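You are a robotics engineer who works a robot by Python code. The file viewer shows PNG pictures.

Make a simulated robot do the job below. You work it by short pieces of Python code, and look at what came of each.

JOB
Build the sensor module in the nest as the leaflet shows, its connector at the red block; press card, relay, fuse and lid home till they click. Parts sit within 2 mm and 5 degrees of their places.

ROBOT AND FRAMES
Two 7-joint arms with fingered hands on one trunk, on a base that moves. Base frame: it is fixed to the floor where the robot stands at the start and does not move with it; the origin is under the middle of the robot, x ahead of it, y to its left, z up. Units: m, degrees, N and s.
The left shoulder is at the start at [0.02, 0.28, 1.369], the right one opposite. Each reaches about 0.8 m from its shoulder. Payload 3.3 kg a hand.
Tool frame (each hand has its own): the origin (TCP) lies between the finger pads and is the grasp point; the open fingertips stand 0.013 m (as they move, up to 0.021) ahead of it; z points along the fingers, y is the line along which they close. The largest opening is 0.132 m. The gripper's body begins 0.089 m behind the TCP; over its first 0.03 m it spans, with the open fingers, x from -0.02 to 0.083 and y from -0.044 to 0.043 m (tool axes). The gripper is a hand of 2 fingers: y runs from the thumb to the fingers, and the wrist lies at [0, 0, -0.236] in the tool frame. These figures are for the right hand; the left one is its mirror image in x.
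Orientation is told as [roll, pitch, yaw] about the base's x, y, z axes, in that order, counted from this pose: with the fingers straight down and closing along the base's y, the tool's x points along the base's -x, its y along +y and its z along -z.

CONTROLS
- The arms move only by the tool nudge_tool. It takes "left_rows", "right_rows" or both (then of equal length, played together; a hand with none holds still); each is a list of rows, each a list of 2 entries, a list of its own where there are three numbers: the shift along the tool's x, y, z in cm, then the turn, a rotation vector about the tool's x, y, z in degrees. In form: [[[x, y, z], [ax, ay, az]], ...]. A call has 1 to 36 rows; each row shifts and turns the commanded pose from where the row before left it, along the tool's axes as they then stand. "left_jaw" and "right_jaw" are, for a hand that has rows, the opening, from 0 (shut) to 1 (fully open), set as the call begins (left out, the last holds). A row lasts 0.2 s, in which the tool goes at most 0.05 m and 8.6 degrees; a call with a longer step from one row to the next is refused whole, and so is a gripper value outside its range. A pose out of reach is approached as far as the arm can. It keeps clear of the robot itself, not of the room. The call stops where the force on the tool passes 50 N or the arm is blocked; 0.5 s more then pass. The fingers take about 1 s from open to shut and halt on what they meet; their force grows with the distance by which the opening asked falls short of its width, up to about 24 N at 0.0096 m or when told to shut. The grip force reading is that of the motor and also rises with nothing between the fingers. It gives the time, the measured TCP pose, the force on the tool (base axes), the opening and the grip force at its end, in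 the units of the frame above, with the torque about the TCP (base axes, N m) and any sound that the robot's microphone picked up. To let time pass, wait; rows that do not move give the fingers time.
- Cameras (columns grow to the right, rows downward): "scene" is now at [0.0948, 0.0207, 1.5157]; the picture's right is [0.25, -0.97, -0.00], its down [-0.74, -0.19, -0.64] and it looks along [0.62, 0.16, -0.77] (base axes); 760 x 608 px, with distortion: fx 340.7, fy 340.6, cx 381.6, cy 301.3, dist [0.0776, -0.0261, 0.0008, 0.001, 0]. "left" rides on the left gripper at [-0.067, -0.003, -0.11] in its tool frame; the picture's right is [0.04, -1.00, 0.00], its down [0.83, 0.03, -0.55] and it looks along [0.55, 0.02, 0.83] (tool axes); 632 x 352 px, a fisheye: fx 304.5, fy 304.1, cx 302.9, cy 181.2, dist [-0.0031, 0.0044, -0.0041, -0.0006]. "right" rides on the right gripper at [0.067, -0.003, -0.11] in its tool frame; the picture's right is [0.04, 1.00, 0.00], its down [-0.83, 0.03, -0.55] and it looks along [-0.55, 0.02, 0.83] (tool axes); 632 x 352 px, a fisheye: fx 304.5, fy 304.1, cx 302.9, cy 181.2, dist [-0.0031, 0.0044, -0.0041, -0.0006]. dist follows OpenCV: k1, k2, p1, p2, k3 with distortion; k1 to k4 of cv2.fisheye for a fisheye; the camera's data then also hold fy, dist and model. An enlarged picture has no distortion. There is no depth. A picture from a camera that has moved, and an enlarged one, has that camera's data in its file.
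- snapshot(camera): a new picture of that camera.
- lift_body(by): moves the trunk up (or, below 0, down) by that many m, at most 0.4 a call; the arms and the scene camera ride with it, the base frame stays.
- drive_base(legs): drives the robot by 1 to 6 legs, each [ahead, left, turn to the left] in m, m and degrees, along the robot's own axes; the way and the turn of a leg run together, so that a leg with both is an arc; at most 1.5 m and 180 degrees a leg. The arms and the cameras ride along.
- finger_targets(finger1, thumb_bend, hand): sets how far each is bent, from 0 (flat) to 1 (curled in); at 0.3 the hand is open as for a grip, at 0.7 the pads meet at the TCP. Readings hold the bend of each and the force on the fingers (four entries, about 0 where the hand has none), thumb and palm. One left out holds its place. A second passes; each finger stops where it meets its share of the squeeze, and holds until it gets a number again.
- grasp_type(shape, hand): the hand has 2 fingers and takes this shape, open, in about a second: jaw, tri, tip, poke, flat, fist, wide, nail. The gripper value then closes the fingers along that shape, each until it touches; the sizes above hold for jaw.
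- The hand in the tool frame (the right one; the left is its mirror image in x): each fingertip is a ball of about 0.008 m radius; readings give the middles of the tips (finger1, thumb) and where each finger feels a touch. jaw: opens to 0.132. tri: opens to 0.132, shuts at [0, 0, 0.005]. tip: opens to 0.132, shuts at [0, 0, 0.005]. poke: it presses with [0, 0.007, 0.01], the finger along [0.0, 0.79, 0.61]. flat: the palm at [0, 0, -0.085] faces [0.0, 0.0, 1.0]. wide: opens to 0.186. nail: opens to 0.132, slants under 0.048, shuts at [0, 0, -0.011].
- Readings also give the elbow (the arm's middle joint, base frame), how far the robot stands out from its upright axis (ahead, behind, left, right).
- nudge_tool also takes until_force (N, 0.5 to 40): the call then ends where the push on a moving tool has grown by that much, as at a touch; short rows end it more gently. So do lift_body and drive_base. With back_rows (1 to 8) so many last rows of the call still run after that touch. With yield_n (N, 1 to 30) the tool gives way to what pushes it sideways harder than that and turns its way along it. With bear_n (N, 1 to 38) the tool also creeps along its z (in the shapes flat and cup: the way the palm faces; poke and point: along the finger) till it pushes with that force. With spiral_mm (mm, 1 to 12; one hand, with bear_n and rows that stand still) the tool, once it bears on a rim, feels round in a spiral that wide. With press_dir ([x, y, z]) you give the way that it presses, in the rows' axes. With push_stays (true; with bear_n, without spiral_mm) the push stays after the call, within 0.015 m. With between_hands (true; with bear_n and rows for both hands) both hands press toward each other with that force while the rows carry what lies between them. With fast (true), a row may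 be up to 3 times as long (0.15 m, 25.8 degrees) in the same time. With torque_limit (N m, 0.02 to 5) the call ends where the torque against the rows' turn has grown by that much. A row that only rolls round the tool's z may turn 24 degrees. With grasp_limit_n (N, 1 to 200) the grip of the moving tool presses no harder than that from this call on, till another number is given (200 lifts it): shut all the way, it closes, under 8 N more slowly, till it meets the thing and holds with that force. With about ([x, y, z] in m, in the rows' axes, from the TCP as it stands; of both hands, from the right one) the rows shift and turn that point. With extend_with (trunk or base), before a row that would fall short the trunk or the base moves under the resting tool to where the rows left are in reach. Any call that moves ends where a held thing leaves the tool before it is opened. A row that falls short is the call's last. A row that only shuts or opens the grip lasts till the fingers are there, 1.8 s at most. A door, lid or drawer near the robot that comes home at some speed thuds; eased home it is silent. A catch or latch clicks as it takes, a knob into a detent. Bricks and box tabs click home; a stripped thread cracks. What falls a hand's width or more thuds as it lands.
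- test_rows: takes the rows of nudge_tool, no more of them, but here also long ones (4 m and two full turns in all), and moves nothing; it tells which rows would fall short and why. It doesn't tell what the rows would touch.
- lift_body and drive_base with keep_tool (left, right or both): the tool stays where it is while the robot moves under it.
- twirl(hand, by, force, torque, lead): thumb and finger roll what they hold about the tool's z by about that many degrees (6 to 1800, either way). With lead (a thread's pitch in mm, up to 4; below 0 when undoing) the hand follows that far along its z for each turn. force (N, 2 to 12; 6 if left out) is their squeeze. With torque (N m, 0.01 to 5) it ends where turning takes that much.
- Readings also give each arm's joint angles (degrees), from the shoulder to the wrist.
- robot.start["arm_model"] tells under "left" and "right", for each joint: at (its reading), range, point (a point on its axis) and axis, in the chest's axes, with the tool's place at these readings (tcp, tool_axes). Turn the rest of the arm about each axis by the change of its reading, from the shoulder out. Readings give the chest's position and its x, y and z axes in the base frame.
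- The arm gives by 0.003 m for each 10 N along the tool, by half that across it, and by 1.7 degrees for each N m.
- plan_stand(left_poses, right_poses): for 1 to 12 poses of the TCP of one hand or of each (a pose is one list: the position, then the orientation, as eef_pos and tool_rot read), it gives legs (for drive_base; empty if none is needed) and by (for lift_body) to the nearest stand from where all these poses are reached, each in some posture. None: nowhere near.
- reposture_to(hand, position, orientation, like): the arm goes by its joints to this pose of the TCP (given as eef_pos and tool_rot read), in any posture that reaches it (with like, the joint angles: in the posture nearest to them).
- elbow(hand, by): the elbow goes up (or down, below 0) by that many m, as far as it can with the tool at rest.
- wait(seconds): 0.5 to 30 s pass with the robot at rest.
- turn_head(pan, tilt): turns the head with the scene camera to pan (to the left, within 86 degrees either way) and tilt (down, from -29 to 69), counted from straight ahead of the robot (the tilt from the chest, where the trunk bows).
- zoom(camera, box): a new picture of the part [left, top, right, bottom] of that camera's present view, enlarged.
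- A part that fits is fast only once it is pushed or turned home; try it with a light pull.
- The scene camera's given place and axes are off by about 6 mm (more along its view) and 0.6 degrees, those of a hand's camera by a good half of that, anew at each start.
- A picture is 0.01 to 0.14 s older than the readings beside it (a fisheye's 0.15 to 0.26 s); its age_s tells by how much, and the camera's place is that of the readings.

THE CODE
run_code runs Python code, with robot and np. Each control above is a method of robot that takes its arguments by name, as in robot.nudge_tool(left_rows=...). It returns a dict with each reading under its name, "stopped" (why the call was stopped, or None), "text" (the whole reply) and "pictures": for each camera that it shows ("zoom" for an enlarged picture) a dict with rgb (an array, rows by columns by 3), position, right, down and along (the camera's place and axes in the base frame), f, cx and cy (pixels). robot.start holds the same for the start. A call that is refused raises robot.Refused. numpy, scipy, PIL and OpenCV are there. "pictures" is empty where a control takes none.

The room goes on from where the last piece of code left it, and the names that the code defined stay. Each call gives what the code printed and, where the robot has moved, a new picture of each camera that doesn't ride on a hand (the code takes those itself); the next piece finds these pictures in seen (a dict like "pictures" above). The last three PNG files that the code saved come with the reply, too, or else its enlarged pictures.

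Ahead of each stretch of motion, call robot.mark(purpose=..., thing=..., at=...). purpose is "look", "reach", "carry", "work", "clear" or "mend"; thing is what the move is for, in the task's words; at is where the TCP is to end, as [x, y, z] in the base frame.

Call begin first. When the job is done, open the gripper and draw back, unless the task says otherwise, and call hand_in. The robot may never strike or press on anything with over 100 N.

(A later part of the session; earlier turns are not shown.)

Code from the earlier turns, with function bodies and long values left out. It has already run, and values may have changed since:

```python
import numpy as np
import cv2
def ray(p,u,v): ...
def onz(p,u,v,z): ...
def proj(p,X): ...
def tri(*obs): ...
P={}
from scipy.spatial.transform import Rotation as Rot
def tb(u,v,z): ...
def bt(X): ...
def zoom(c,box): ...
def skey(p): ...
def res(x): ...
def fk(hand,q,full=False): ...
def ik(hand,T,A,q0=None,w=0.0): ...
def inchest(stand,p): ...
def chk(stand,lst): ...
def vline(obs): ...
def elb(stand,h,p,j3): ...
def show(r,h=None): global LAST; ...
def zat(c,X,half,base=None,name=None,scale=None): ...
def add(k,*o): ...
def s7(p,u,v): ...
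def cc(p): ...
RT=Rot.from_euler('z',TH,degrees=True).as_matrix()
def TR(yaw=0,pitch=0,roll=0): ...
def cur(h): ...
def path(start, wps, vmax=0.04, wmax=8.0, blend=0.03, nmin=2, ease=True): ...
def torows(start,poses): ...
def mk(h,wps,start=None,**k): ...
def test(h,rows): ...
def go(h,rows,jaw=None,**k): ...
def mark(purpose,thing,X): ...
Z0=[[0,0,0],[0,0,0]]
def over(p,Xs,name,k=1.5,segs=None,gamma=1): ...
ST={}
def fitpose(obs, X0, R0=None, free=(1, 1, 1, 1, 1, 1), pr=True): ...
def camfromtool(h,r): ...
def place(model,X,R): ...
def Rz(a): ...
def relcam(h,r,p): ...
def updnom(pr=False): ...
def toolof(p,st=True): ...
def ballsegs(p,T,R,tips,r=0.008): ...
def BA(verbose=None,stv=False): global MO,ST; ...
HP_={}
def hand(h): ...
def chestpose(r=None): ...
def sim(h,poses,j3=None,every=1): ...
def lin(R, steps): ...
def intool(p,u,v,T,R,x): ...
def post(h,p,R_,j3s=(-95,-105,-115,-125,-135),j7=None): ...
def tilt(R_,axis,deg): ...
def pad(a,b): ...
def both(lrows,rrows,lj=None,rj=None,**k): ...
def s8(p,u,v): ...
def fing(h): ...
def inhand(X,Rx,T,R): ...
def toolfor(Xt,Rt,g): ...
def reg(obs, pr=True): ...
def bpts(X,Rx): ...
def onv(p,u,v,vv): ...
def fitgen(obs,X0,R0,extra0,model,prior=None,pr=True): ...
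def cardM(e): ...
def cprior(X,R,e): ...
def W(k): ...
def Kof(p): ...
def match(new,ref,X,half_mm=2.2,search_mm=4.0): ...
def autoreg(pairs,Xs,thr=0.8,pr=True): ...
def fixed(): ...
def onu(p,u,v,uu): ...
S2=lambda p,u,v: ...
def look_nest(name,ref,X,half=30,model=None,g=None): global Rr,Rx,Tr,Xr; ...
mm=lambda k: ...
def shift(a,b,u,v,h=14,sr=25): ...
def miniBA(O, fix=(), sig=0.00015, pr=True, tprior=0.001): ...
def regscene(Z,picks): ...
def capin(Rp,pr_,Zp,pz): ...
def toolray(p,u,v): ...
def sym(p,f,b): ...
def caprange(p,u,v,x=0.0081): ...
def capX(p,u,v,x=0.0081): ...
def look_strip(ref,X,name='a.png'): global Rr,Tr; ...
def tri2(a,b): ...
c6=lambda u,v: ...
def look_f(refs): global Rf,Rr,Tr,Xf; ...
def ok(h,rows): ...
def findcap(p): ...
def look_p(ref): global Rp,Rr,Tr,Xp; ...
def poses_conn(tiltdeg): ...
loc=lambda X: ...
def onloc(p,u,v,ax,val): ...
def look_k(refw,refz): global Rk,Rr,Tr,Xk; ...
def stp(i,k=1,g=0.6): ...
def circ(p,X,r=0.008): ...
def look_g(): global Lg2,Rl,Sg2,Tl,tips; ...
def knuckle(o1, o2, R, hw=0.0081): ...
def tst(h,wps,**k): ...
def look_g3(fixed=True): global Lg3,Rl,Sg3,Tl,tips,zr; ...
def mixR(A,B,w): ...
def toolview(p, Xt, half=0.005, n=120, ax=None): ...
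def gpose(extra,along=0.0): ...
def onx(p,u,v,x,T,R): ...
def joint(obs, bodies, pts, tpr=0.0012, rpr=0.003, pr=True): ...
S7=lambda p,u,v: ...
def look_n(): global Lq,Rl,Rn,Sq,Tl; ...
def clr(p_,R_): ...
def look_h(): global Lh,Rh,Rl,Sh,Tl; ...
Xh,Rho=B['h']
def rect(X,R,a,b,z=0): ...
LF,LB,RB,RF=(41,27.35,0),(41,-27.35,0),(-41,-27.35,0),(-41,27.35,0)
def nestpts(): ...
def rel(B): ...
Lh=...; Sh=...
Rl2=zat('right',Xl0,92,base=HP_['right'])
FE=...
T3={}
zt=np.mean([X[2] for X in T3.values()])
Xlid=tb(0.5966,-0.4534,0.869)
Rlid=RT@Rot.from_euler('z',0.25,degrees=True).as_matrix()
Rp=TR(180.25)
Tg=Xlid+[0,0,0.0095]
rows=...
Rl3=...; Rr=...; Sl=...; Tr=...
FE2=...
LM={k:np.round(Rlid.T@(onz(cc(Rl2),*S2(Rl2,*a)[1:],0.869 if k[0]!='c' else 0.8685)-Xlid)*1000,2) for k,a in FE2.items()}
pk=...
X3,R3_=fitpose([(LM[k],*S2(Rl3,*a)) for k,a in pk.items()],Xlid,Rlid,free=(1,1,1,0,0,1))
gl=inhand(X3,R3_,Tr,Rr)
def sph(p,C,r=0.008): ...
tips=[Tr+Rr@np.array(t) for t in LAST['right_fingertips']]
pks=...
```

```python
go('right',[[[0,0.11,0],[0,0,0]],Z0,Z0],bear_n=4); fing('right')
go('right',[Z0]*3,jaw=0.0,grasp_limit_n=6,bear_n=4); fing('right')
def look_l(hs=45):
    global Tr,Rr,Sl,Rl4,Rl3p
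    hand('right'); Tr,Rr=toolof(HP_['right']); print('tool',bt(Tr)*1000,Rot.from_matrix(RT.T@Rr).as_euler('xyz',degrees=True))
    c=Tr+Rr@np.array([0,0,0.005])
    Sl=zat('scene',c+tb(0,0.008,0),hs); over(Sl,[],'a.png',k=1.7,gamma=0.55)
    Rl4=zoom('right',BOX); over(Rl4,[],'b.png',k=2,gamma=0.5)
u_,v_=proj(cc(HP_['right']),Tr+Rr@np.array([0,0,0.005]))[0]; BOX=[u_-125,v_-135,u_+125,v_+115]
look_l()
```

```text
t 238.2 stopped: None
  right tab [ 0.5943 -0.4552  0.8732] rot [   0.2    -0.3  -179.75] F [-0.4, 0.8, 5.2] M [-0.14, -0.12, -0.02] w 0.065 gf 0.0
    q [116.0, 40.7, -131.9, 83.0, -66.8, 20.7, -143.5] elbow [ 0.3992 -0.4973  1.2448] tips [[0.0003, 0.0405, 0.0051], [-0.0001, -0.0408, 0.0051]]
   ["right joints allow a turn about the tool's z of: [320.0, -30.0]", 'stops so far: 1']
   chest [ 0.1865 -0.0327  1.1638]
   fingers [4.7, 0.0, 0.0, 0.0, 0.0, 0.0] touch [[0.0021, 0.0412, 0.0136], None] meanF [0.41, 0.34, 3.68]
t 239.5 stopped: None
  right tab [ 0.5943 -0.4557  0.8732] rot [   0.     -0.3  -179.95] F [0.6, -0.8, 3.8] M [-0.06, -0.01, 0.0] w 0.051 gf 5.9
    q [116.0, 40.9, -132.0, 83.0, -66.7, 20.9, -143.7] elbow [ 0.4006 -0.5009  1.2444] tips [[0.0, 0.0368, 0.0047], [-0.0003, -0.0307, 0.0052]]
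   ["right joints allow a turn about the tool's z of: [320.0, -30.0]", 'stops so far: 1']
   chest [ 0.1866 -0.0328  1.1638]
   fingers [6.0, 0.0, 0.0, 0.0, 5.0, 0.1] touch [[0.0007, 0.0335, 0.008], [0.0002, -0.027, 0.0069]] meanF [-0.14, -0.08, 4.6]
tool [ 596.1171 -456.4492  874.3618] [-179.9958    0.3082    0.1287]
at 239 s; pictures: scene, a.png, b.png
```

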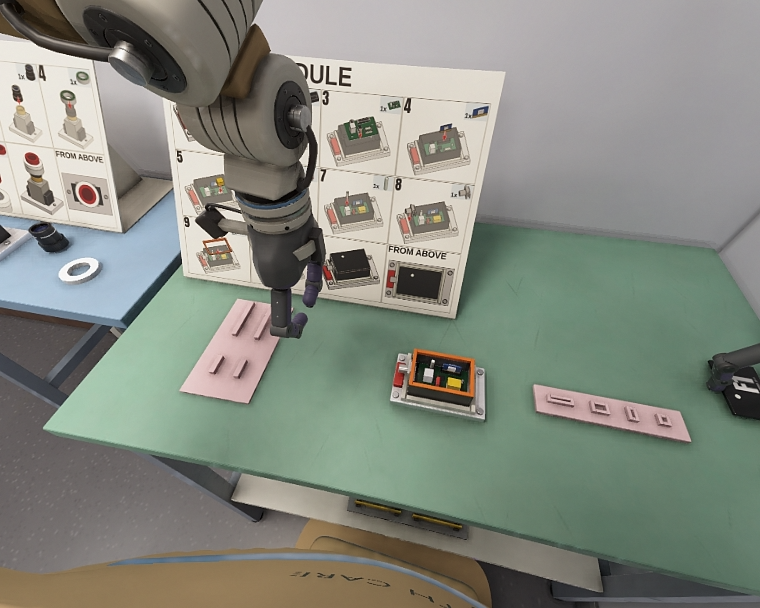

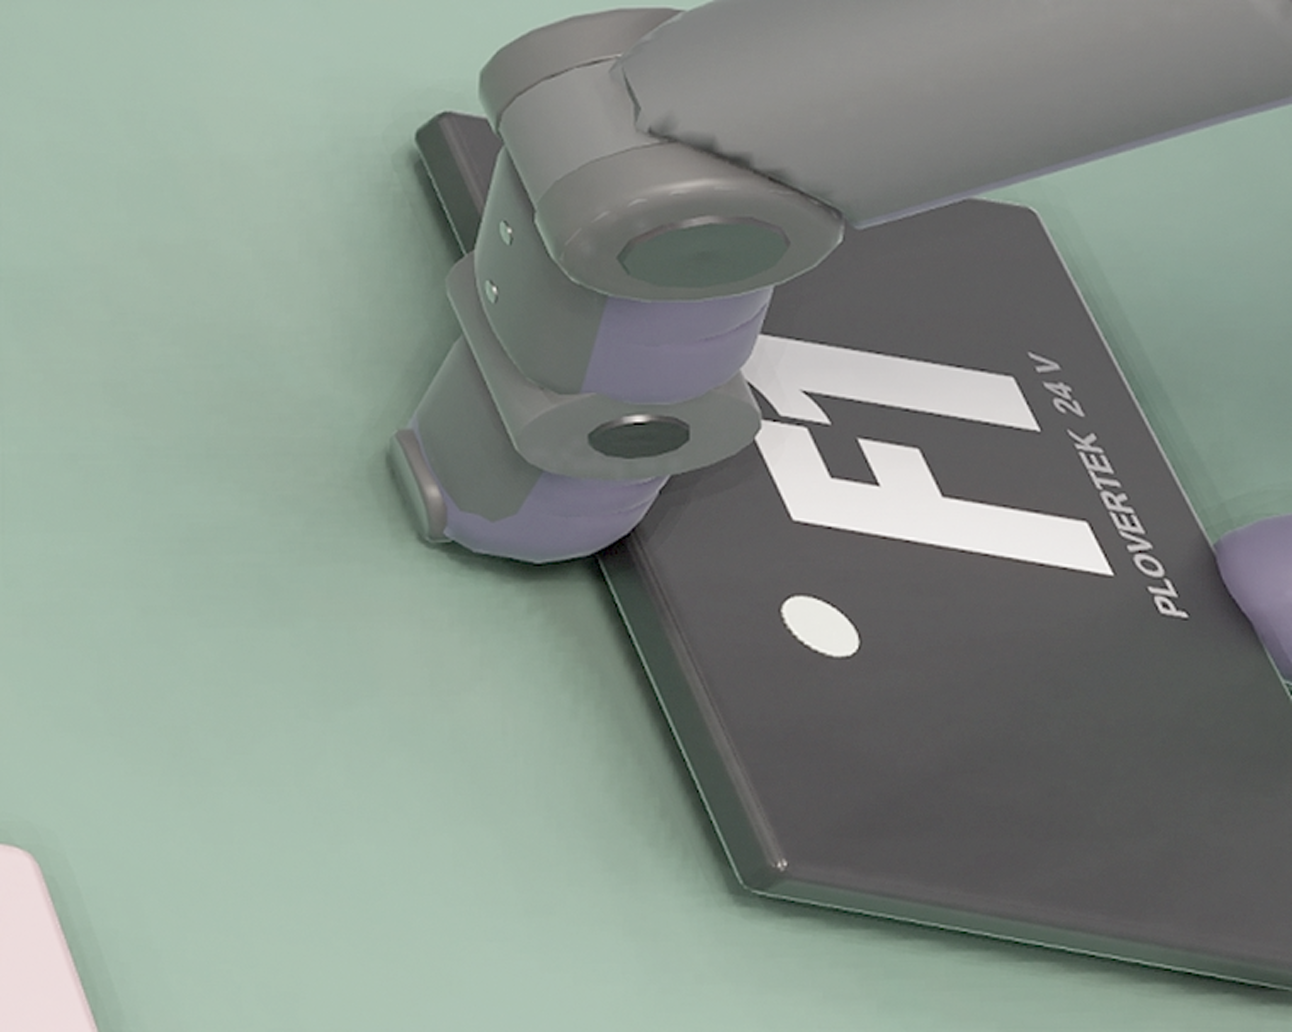

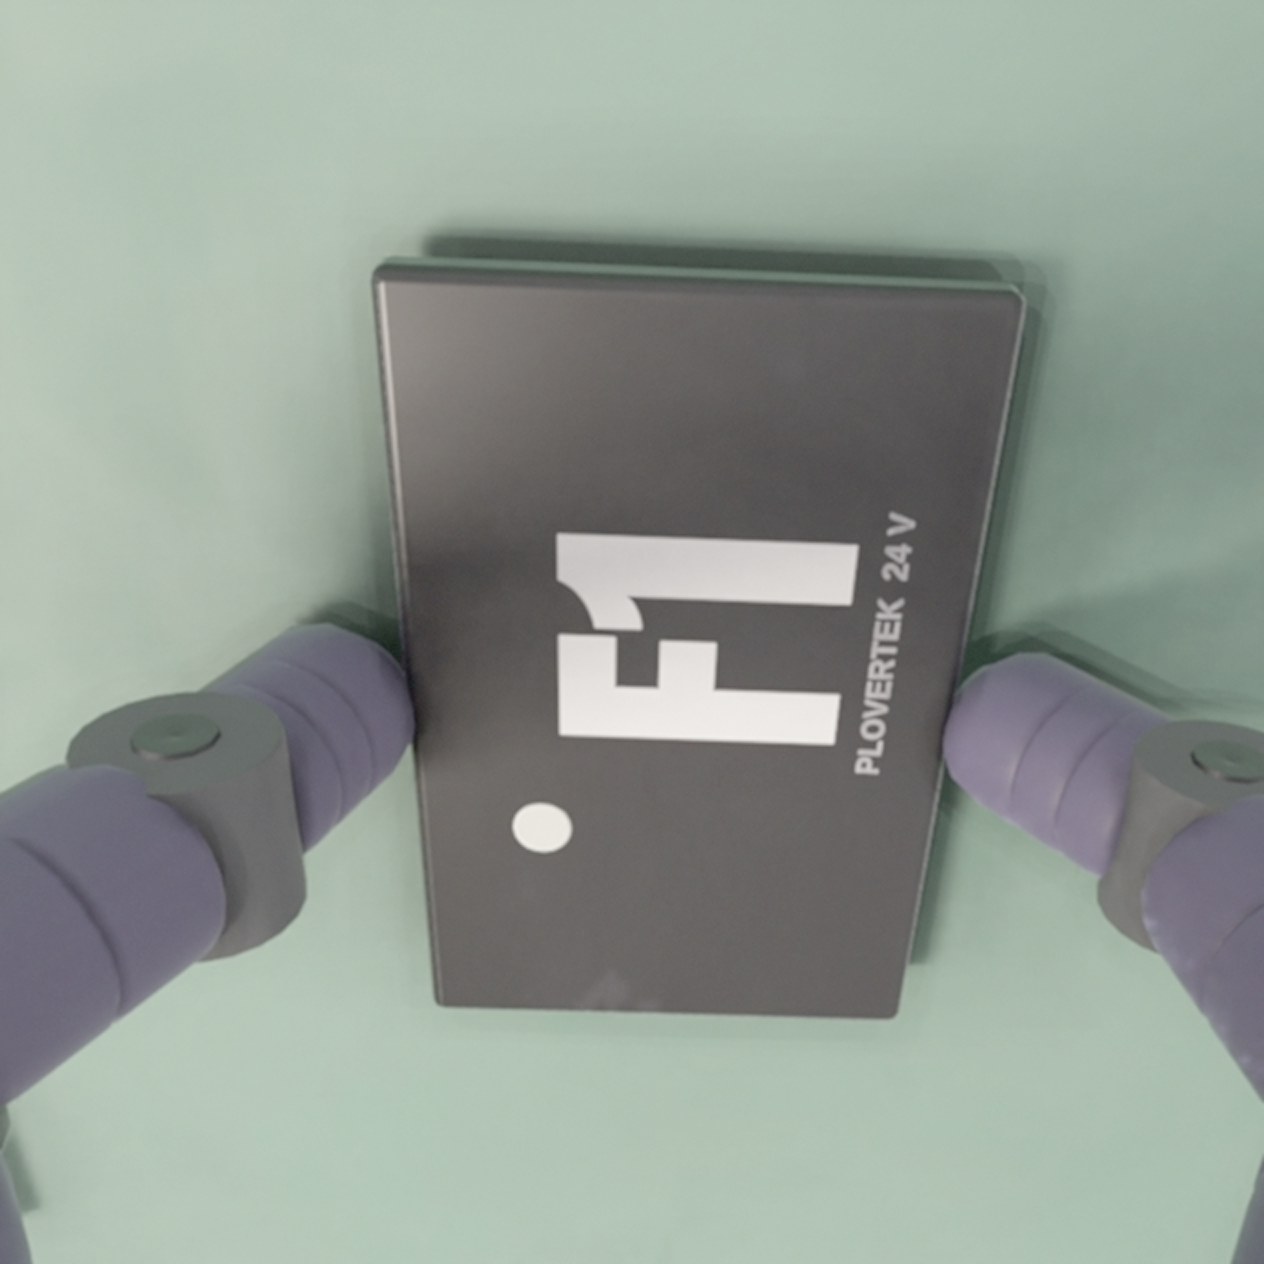

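```python
def lidfit(p,X0,R0,pr=True,free=(1,1,1,1,1,1)):
    g=cv2.cvtColor(p['rgb'],cv2.COLOR_RGB2GRAY); X,R=X0,R0
    for it,w in enumerate((14,7,5)):
        ob=[]
        for k in ('F0','F1','F2','F3','I0','I1','I2'):
            uv=proj(cc(p),X+R@LM[k]/1000)[0].astype(np.float32).reshape(1,1,2)
            c=cv2.cornerSubPix(g,uv.copy(),(w,w),(-1,-1),(3,40,0.01))[0,0]; ob.append((LM[k],p,float(c[0]),float(c[1])))
        u,v=proj(cc(p),X+R@LM['dot']/1000)[0]; r=30; sub=g[int(v)-r:int(v)+r,int(u)-r:int(u)+r].astype(float)
        m=np.clip((sub-sub.min())/(sub.max()-sub.min())-0.4,0,0.2); n,lab=cv2.connectedComponents((m>0).astype(np.uint8)); l=lab[r,r]
        if l>0:
            m=m*(lab==l); yy,xx=np.mgrid[:2*r,:2*r]; ob.append((LM['dot'],p,int(u)-r+(m*xx).sum()/m.sum(),int(v)-r+(m*yy).sum()/m.sum()))
        X,R=fitpose(ob,X,R,pr=pr and it==2,free=free)
    return X,R,ob
pk={'dot':(542,827),'F0':(560,735),'F1':(835,745),'F2':(840,693),'F3':(558,633),'I1':(859,544),'I2':(853,605),'I0':(556,533),'cBL':(372,272),'cBR':(1028,297),'cFR':(898,1019),'cFL':(435,1005)}
X4,R4=fitpose([(LM[k],*S2(Rl4,*a)) for k,a in pk.items()],Xlid,Rlid)
def pg(X,R):
    g=inhand(X,R,Tr,Rr); print('lid in tool',np.round(g[0]*1000,2),np.round(Rot.from_matrix(np.diag([1,-1,-1.])@g[1]).as_euler('xyz',degrees=True),2)); return g
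gl=pg(X4,R4)
X4,R4,ob=lidfit(Rl4,X4,R4); gl=pg(X4,R4); Rl4a=Rl4; gl0=gl
Tc,Rc_=cur('right')
Xdest=Xh+[0,0,0.006]
mark('carry','lid',Xdest+[0,0,0.005])
go('right',lin(Rc_,[(0,0,1.5),(0,0,2.5),(0,0,3.5),(0,0,3)])+[Z0]*2); fing('right')
look_l()
X4,R4,ob=lidfit(Rl4,Tr+Rr@gl[0],Rr@gl[1]); gl=pg(X4,R4)
```

```text
pose tab [ 596.5 -460.1  868.4] rpy [ 0.1  -0.   -0.03] res [0.05 0.12 0.15 0.08 0.11 0.03 0.1  0.07 0.1  0.05 0.05 0.05]
lid in tool [0.36 3.61 5.99] [ 0.1  -0.31 -0.16]
pose tab [ 596.2 -460.   868. ] rpy [ 0.38  0.45 -0.13] res [0.04 0.03 0.06 0.04 0.04 0.03 0.09 0.01]
lid in tool [0.1  3.54 6.41] [ 0.38  0.14 -0.26]
t 240.8 stopped: None
  right tab [ 0.5938 -0.4574  0.8834] rot [   0.     -0.4  -179.75] F [-0.3, 0.6, -0.9] M [-0.05, 0.0, -0.02] w 0.0507 gf 5.7
    q [117.3, 41.0, -131.8, 83.4, -67.9, 21.5, -143.8] elbow [ 0.3977 -0.5015  1.25  ] tips [[0.0004, 0.0361, 0.0052], [0.0, -0.0308, 0.0042]]
   ["right joints allow a turn about the tool's z of: [320.0, -30.0]", 'stops so far: 1']
   chest [ 0.1869 -0.0322  1.1649]
   fingers [5.4, 0.0, 0.1, 0.0, 5.4, 0.0] touch [[0.0001, 0.0299, 0.0052], [0.0, -0.0247, 0.0052]] meanF [0.11, -0.21, 0.16]
tool [ 594.4415 -455.322   882.931 ] [179.9534   0.2798   0.2149]
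pose tab [ 594.5 -457.9  876.8] rpy [0.95 0.78 0.02] res [0.03 0.06 0.06 0.04 0.04 0.01 0.08 0.01]
lid in tool [0.12 2.54 6.11] [ 0.99  0.51 -0.2 ]
at 241 s; pictures: scene, a.png, b.png
```

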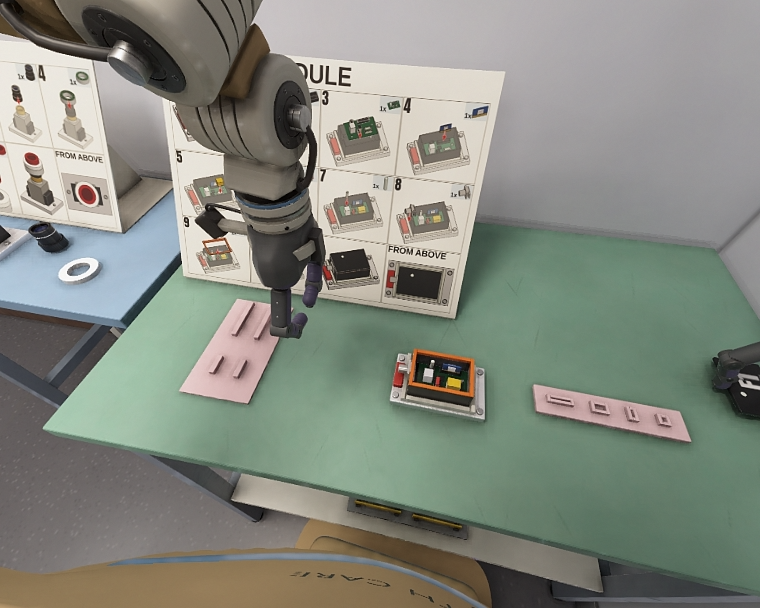

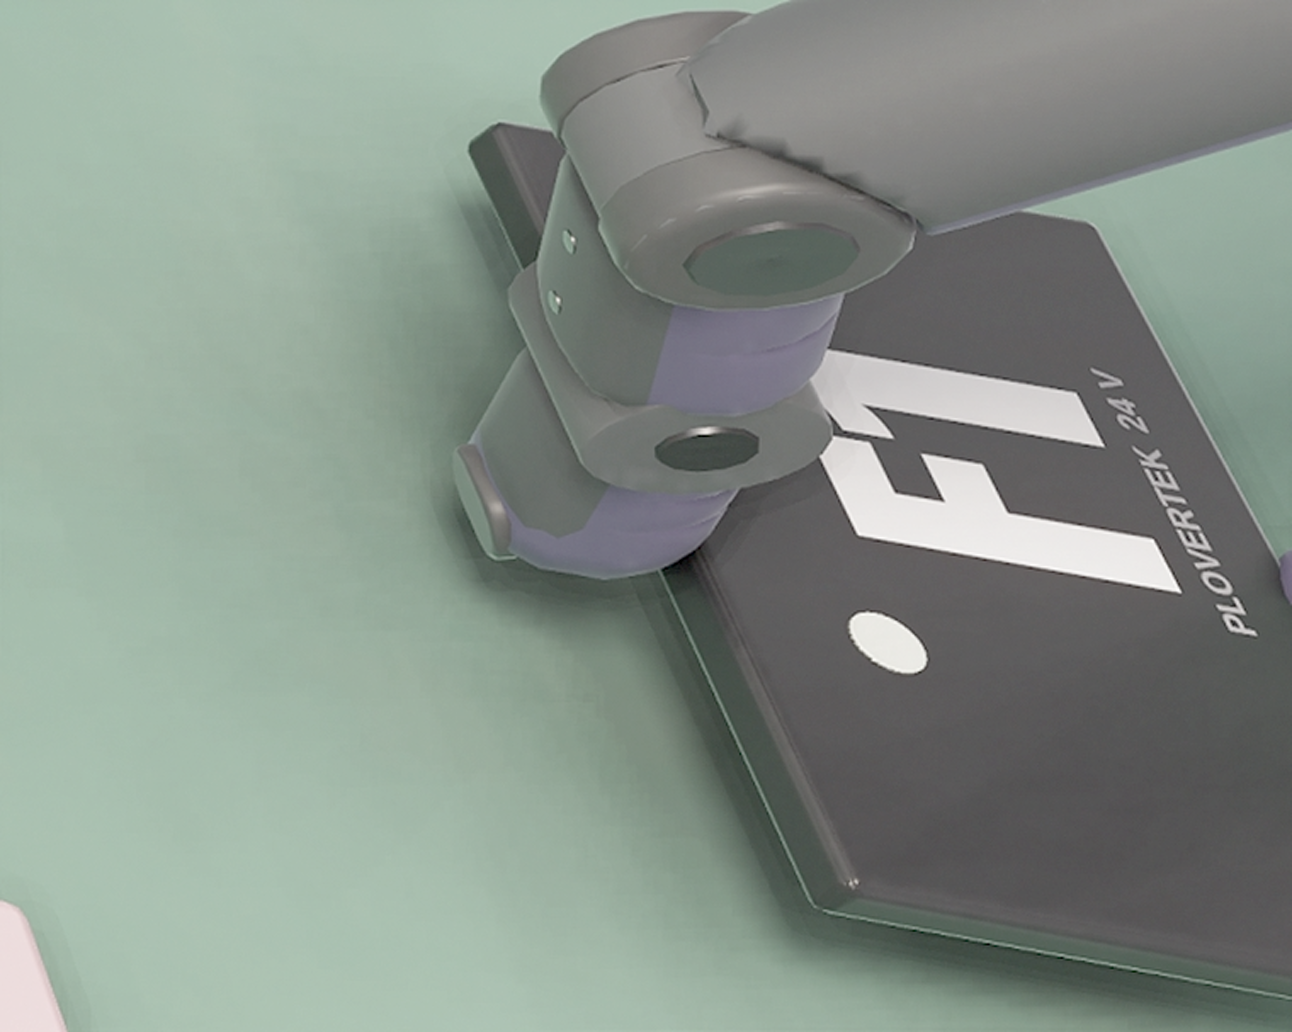

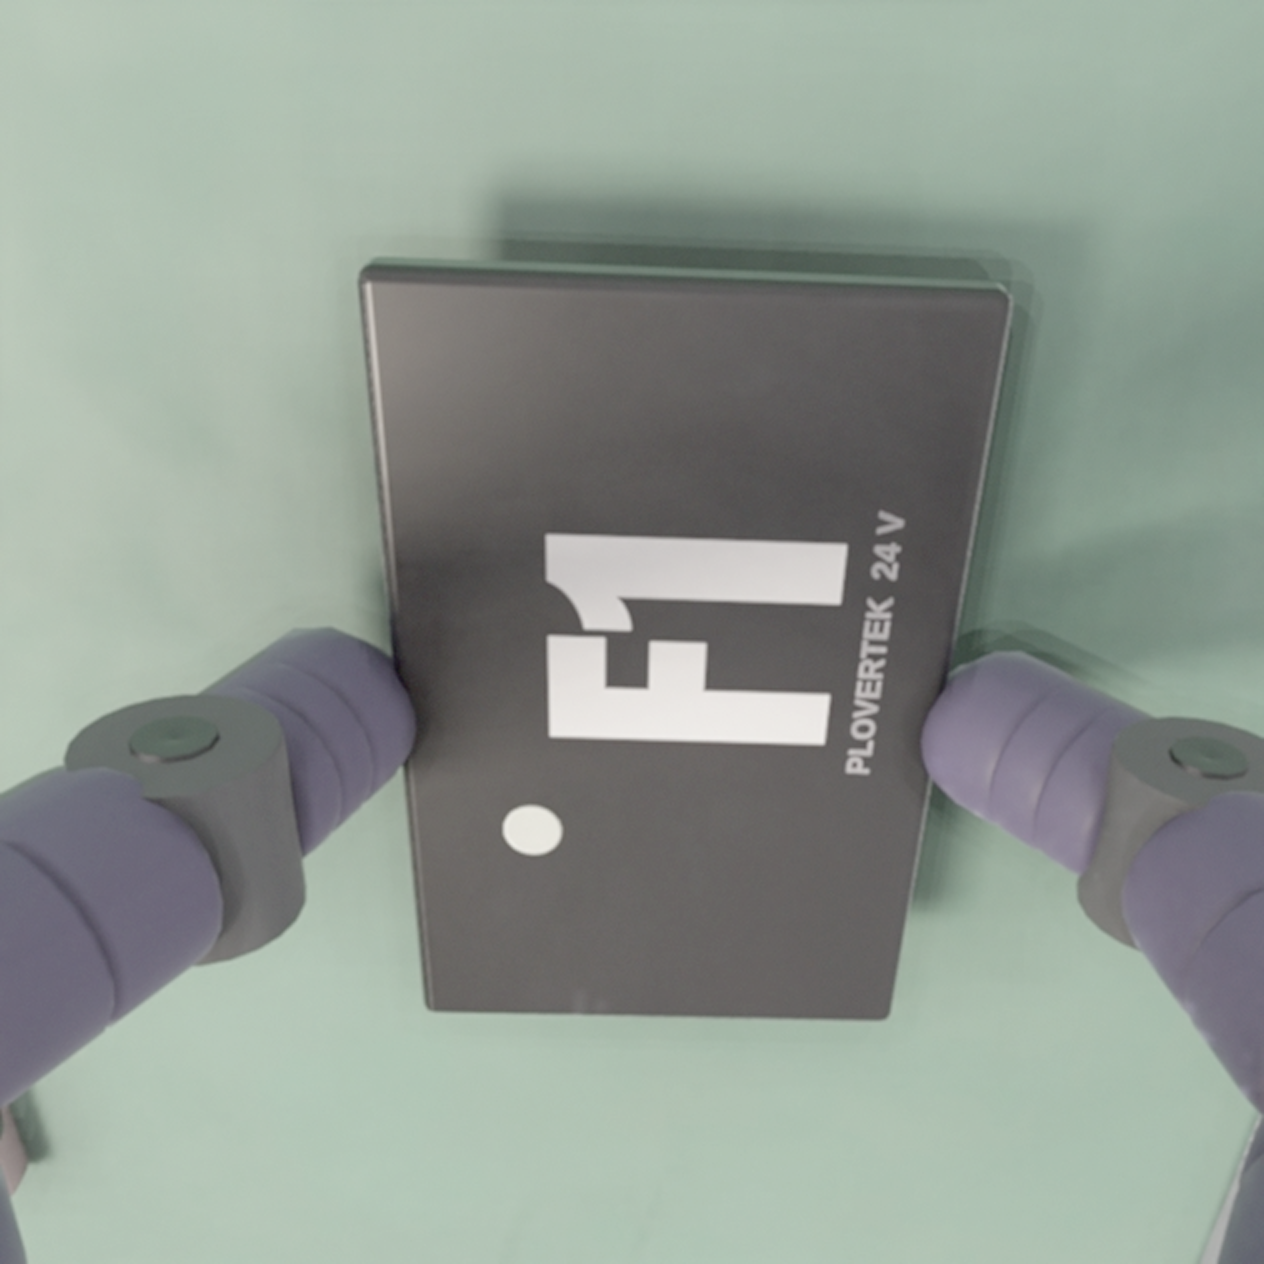

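```python
Lh2,Sh2=Lh,Sh   # unobstructed views with the gasket seated
Rdest=RT@Rot.from_euler('z',-89.5,degrees=True).as_matrix()
Xhov=Xh+[0,0,0.0015+0.0044+0.0135]
Tt,Rt_=toolfor(Xhov,Rdest,gl); print(bt(Tt)*1000,Rot.from_matrix(RT.T@Rt_).as_euler('xyz',degrees=True))
print('dot',bt(Xhov+Rdest@LM['dot']/1000)*1000)
st=cur('right')
wps=[(tb(0.590,-0.42,0.903),mixR(st[1],Rt_,0.12)),(tb(0.540,-0.20,0.934),mixR(st[1],Rt_,0.85)),(tb(0.517,-0.10,0.937),Rt_),(Tt,Rt_)]
poses=path(st,wps,vmax=0.027,wmax=7.5,blend=0.04)
rows=torows(st,poses)+[Z0]*2
sim('right',poses,every=4)
if ok('right',rows):
    go('right',rows); fing('right')
    def look_n2():
        global Tr,Rr,Lh,Sh,Rl4
        hand('right'); hand('left'); Tr,Rr=toolof(HP_['right']); print('tool',bt(Tr)*1000,Rot.from_matrix(RT.T@Rr).as_euler('xyz',degrees=True))
        Lh=zat('left',tb(0.513,-0.058,0.906),60,base=HP_['left']); Sh=zat('scene',tb(0.513,-0.058,0.903),60); Rl4=zoom('right',BOX2)
        over(Lh,[],'a.png',k=2,gamma=0.55); over(Rl4,[],'b.png',k=2,gamma=0.5); over(Sh,[],'c.png',k=1.7,gamma=0.55)
    BOX2=[u_-135,v_-165,u_+135,v_+105]
    look_n2()
```

```text
[515.6044 -58.3495 931.685 ] [179.0033  -0.5018 -89.295 ]
dot [527.1069 -43.8979 925.6236]
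0 [ 0.594 -0.455  0.885] [ 117.   40. -132.   81.  -68.   22. -144.] err 0.0 elbow [ 0.4   -0.496  1.246]
4 [ 0.586 -0.403  0.904] [ 118.   38. -125.   89.  -72.   21. -122.] err 0.0 elbow [ 0.404 -0.485  1.257]
8 [ 0.567 -0.319  0.917] [ 116.   31. -115.   99.  -75.   19.  -78.] err 0.0 elbow [ 0.423 -0.456  1.261]
12 [ 0.548 -0.235  0.929] [ 114.   21. -107.  102.  -78.   19.  -36.] err 0.0 elbow [ 0.445 -0.406  1.263]
16 [ 0.527 -0.143  0.936] [ 113.    6. -100.   97.  -80.   20.   -8.] err 0.0 elbow [ 0.461 -0.332  1.263]
20 [ 0.516 -0.068  0.933] [112.  -8. -99.  86. -80.  22.  -0.] err 0.0 elbow [ 0.458 -0.261  1.259]
22 [ 0.516 -0.058  0.932] [ 112.  -10. -100.   84.  -80.   22.   -0.] err 0.0 elbow [ 0.456 -0.251  1.258]
25 rows: every row is in reach
t 246.6 stopped: None
  right tab [ 0.5182 -0.0562  0.9311] rot [ 0.7   0.6  90.75] F [0.5, -0.4, -0.1] M [0.01, -0.03, -0.02] w 0.0508 gf 5.9
    q [118.1, -10.4, -106.9, 87.5, -69.7, 27.3, 4.9] elbow [ 0.4479 -0.2483  1.2842] tips [[0.0004, 0.0361, 0.0052], [0.0, -0.0308, 0.0042]]
   ["right joints allow a turn about the tool's z of: [170.0, -70.0]", 'stops so far: 1']
   chest [ 0.1868 -0.0311  1.1649]
   fingers [5.2, 0.1, 0.0, 0.1, 5.4, 0.0] touch [[0.0004, 0.0295, 0.0051], [0.0005, -0.025, 0.0048]] meanF [0.04, 0.04, -0.12]
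tool [518.6732 -56.3232 931.599 ] [179.1879  -0.6514 -89.4508]
Traceback (most recent call last):
  File "code230", line 19, in <module>
    look_n2()
    ~~~~~~~^^
  File "code230", line 16, in look_n2
    Lh=zat('left',tb(0.513,-0.058,0.906),60,base=HP_['left']); Sh=zat('scene',tb(0.513,-0.058,0.903),60); Rl4=zoom('right',BOX2)
                                                                                                              ~~~~^^^^^^^^^^^^^^
  File "code13", line 12, in zoom
    p=robot.zoom(camera=c,box=[float(b) for b in box])['pictures']['zoom']; p['cam']=c; return p
      ~~~~~~~~~~^^^^^^^^^^^^^^^^^^^^^^^^^^^^^^^^^^^^^^
Refused: -7.397545769471293 is not a number from 0 to 352
at 247 s; pictures: scene, 1007_zoom.png, 1009_zoom.png
```

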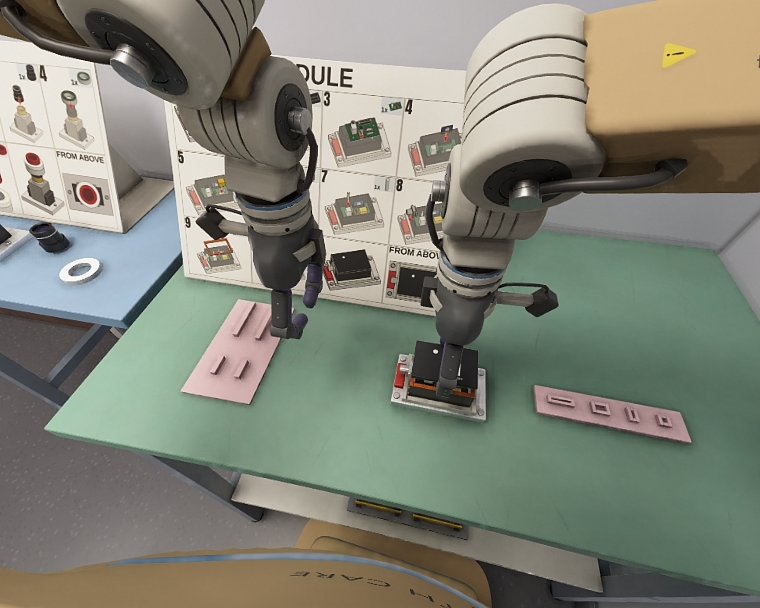

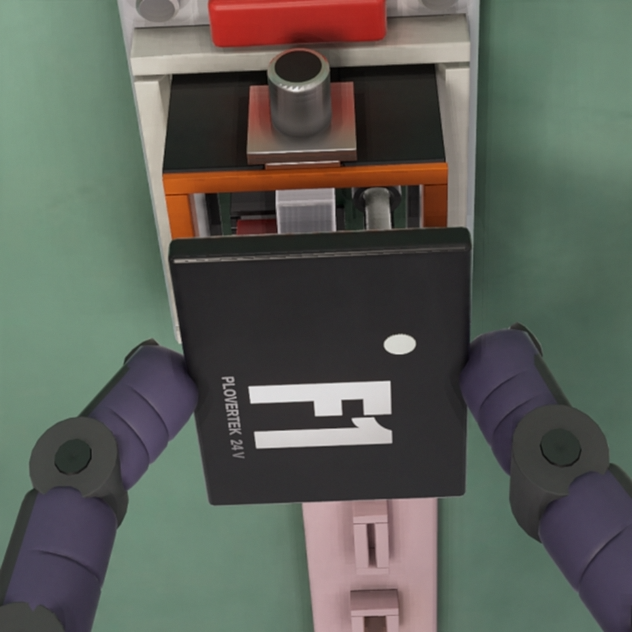

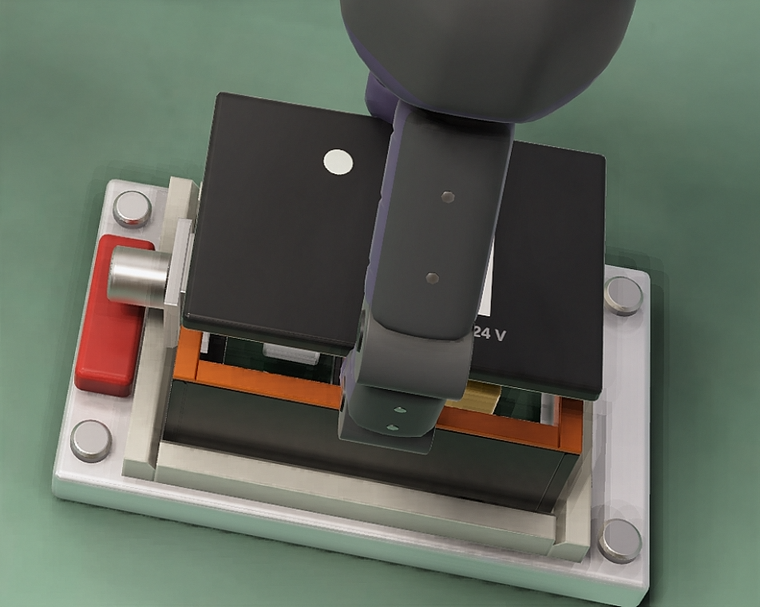

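```python
BOX2=[u_-130,0,u_+130,260]
look_n2()
```

```text
tool [518.6732 -56.3232 931.599 ] [179.1879  -0.6514 -89.4508]
at 247 s; pictures: a.png, b.png, c.png
```

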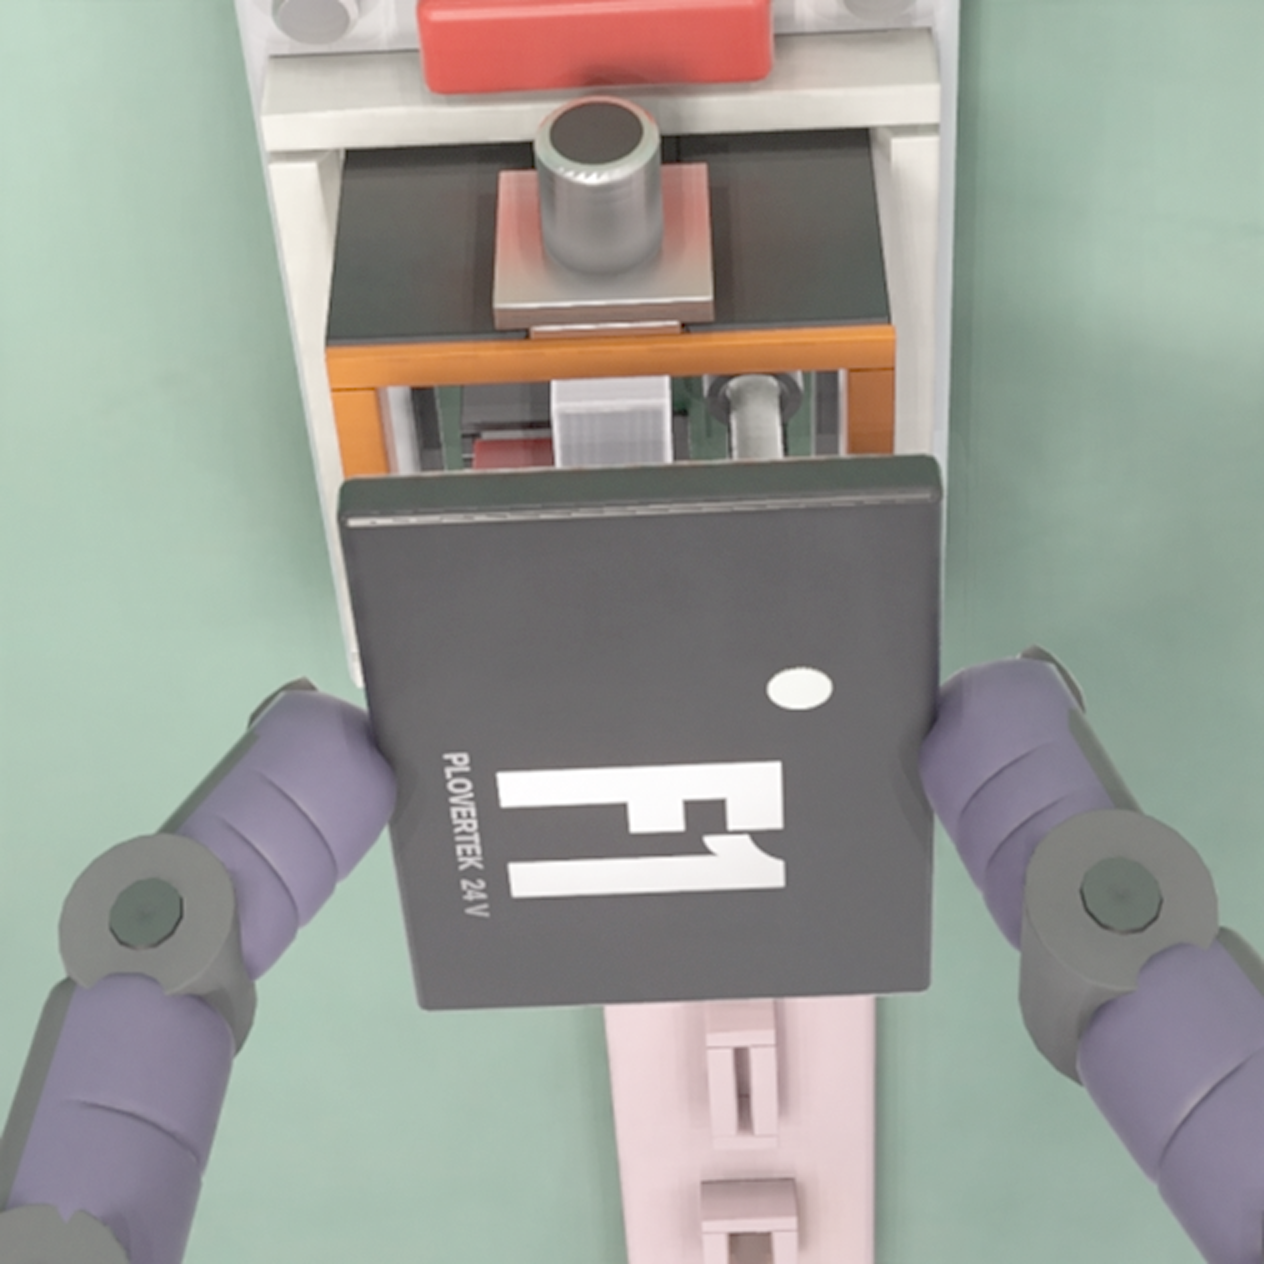

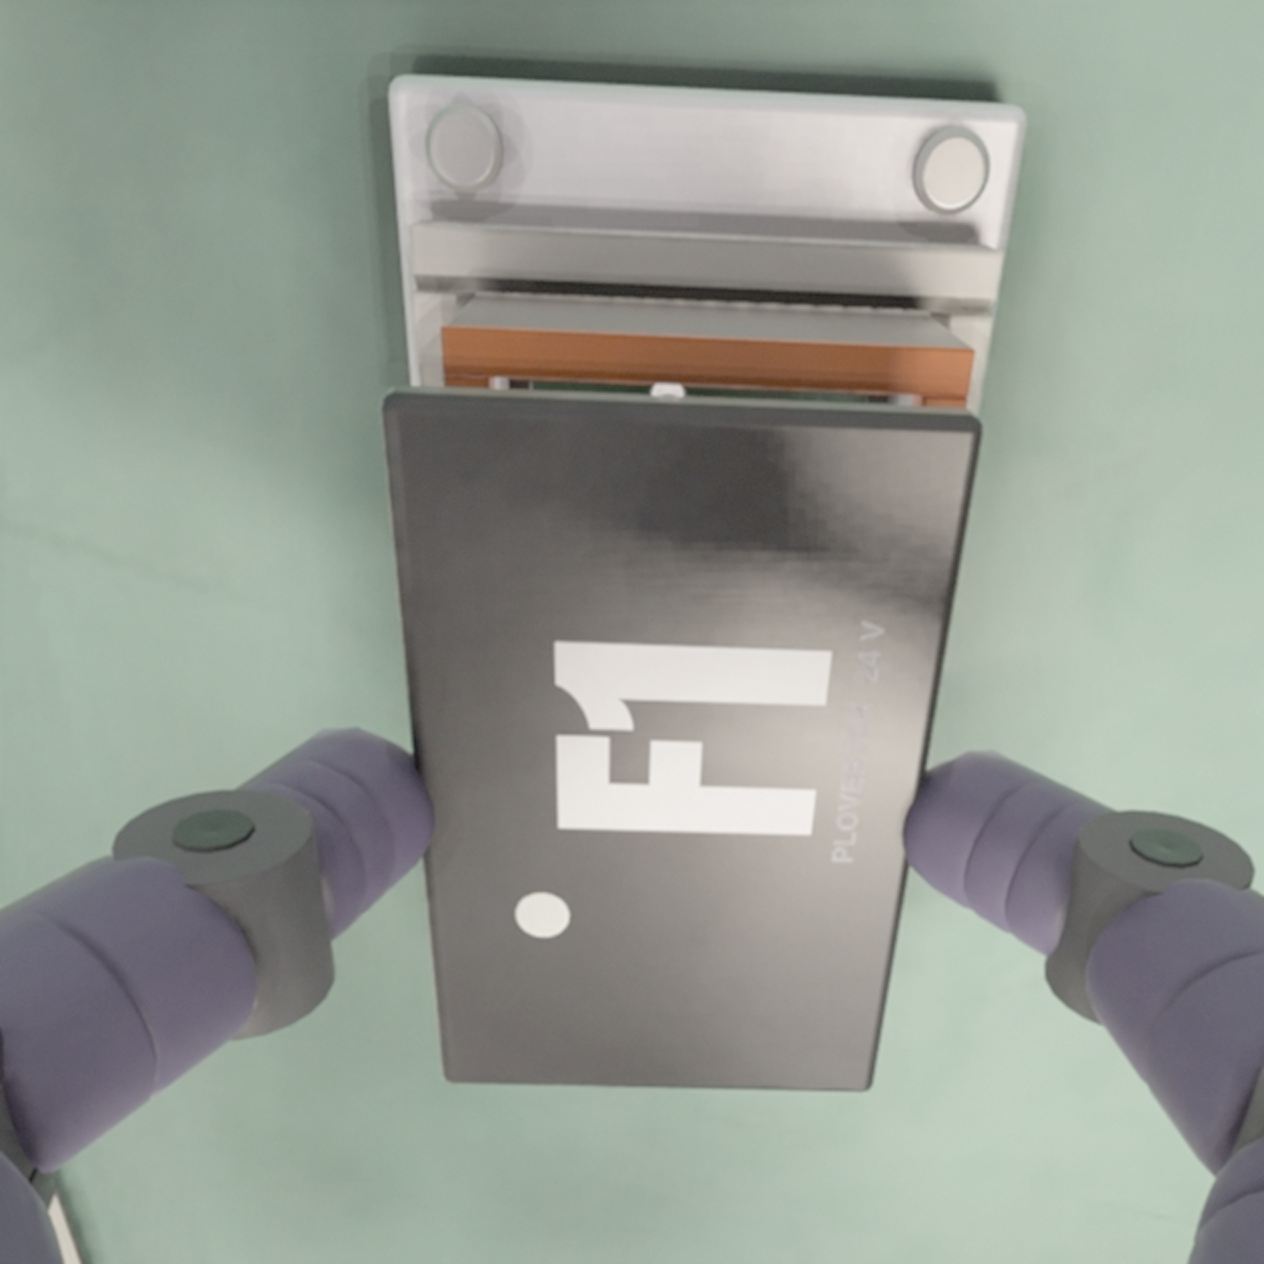

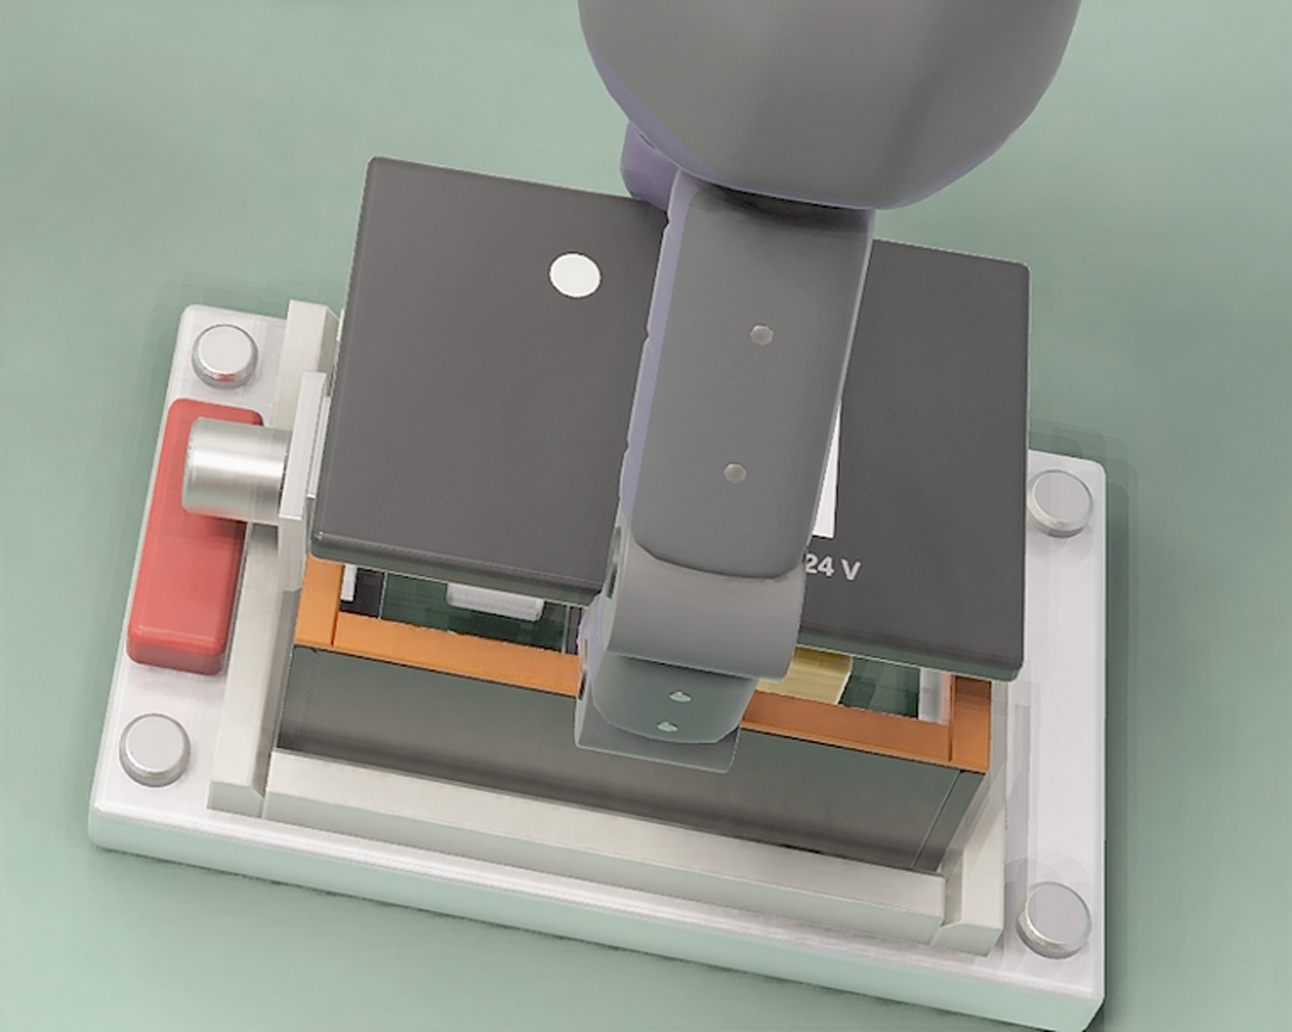

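```python
gb=lambda m:(m[0],m[1],-1.5)
def lidobs(pl,pr_,ps,sc):
    o=[]
    for p,S,d in ((Lh,S2,pl),(Rl4,S2,pr_),(Sh,S7,ps)):
        for k,a in d.items():
            if k in LM: o.append(('b','l',LM[k]*sc,*S(p,*a)))
            elif k.startswith('screw'): o.append(('p',k,np.zeros(3),*S(p,*a)))
            else:
                m={'LF':LF,'LB':LB,'RB':RB,'RF':RF}[k[:2]]; o.append(('b','g',gb(m) if k.endswith('b') else m,*S(p,*a)))
    return o
pl={'dot':(799.5,688),'F0':(781,761),'F1':(496,773),'F2':(500,808),'F3':(783,829),'I2':(508,863),'I1':(512,898),'I0':(785,886),'cBR':(419,1011),'cBL':(931,992),'LFb':(326,347),'LBb':(893,325)}
pr_={'dot':(543,915),'F0':(558,828),'F1':(811,835),'F2':(816,790),'F3':(556,736),'I1':(832,651),'I2':(826,706),'I0':(554,641),'cBL':(383,402),'cBR':(984,424),'cFR':(871,1091),'cFL':(444,1081),'RBb':(442,326),'RFb':(973,350),'screwBR':(464,148),'screwFR':(952,171)}
ps={'dot':(575,275),'I1':(833,536),'cFL':(370,156),'cBL':(1030,263),'LF':(295,640),'RF':(990,764),'screwBL':(224,353),'screwFL':(154,749),'screwBR':(1061,502),'screwFR':(1055,919)}
import copy
ST0=copy.deepcopy(ST)
Rz180=np.diag([-1,-1,1.])
def fitlid(sc,pr=True):
    B,Q=joint(lidobs(pl,pr_,ps,sc),{'l':(Tr+Rr@gl[0],Rr@gl[1]),'g':(Xh+[0,0,0.0015],Rho)},{k:(P[k],0.0004) for k in nestpts()},pr=pr)
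    (Xa,Ra),(Xb,Rb)=B['l'],B['g']; print(sc,'rel',np.round(Rb.T@(Xa-Xb)*1000,2),np.round(Rot.from_matrix(Rb.T@Ra@Rz180).as_euler('xyz',degrees=True),2)); return B
for sc in (1.0,0.985,0.993):
    ST.clear(); ST.update(copy.deepcopy(ST0)); B=fitlid(sc)
sg=[rect(*B['g'],41,27.35),rect(*B['l'],40.85,27.4),rect(*B['l'],40.85,27.4,-4.4)]
over(Lh,[],'a.png',k=2,gamma=0.55,segs=sg); over(Rl4,[],'b.png',k=2,gamma=0.55,segs=sg); over(Sh,[],'c.png',k=1.7,gamma=0.55,segs=sg)
```

```text
res [0.12 0.14 0.15 0.06 0.18 0.16 0.1  0.13 0.51 0.08 0.39 0.22 0.3  0.23 0.28 0.27 0.25 0.33 0.25 0.29 0.82 0.84 0.31 0.28 0.63 0.62 0.49 0.42 0.81
 0.69 0.73 0.49 0.76 0.72 0.1  0.1  0.39 0.29]
left [ 1.05  2.55 -0.29] [-1.8 -0.  -0.9]
right [-0.24 -1.2   1.17] [12.5  4.5  0.5]
scene [-1.53  1.91  2.89] [-4.2 -2.3  2.1]
l [516.   -57.23 929.22] [ -0.28  -0.51 -89.48]
g [513.36 -58.79 908.6 ] [-0.02  0.48 90.32]
screwFL [483.09  -2.15 876.2 ]
screwBL [541.31  -1.44 876.46]
screwFR [ 484.53 -114.88  876.16]
screwBR [ 542.4  -114.35  876.46]
1.0 rel [ 1.37 -2.66 20.63] [0.3  0.02 0.2 ]
res [0.11 0.03 0.02 0.13 0.13 0.03 0.08 0.03 0.31 0.14 0.14 0.12 0.25 0.15 0.24 0.22 0.19 0.26 0.2  0.18 0.58 0.64 0.24 0.22 0.51 0.43 0.38 0.35 0.56
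 0.56 0.42 0.77 0.53 0.81 0.05 0.05 0.32 0.28]
left [ 0.59  0.81 -0.47] [-1.  -0.1 -0.6]
right [-0.61 -0.23  0.78] [9.5 1.9 1.9]
scene [-0.32  1.5   1.66] [-3.4 -1.1  1. ]
l [515.7  -57.36 929.84] [ -0.13  -0.54 -89.44]
g [513.12 -58.61 909.34] [-0.16 -0.1  90.45]
screwFL [483.25  -2.29 876.27]
screwBL [541.33  -1.63 876.47]
screwFR [ 484.51 -114.65  876.25]
screwBR [ 542.21 -114.11  876.5 ]
0.985 rel [ 1.27 -2.65 20.49] [0.3  0.64 0.11]
res [0.07 0.08 0.08 0.07 0.15 0.1  0.06 0.08 0.41 0.03 0.27 0.15 0.27 0.19 0.26 0.24 0.22 0.3  0.22 0.24 0.71 0.74 0.28 0.25 0.56 0.53 0.44 0.39 0.69
 0.62 0.55 0.62 0.65 0.76 0.08 0.08 0.36 0.28]
left [ 0.83  1.74 -0.37] [-1.4 -0.1 -0.8]
right [-0.41 -0.75  0.99] [11.1  3.3  1.2]
scene [-0.96  1.72  2.32] [-3.8 -1.7  1.6]
l [515.86 -57.29 929.51] [ -0.21  -0.52 -89.46]
g [513.25 -58.7  908.94] [-0.09  0.22 90.38]
screwFL [483.16  -2.22 876.24]
screwBL [541.32  -1.53 876.47]
screwFR [ 484.52 -114.77  876.21]
screwBR [ 542.31 -114.24  876.48]
0.993 rel [ 1.32 -2.66 20.56] [0.3  0.3  0.16]
at 247 s; pictures: a.png, b.png, c.png
```

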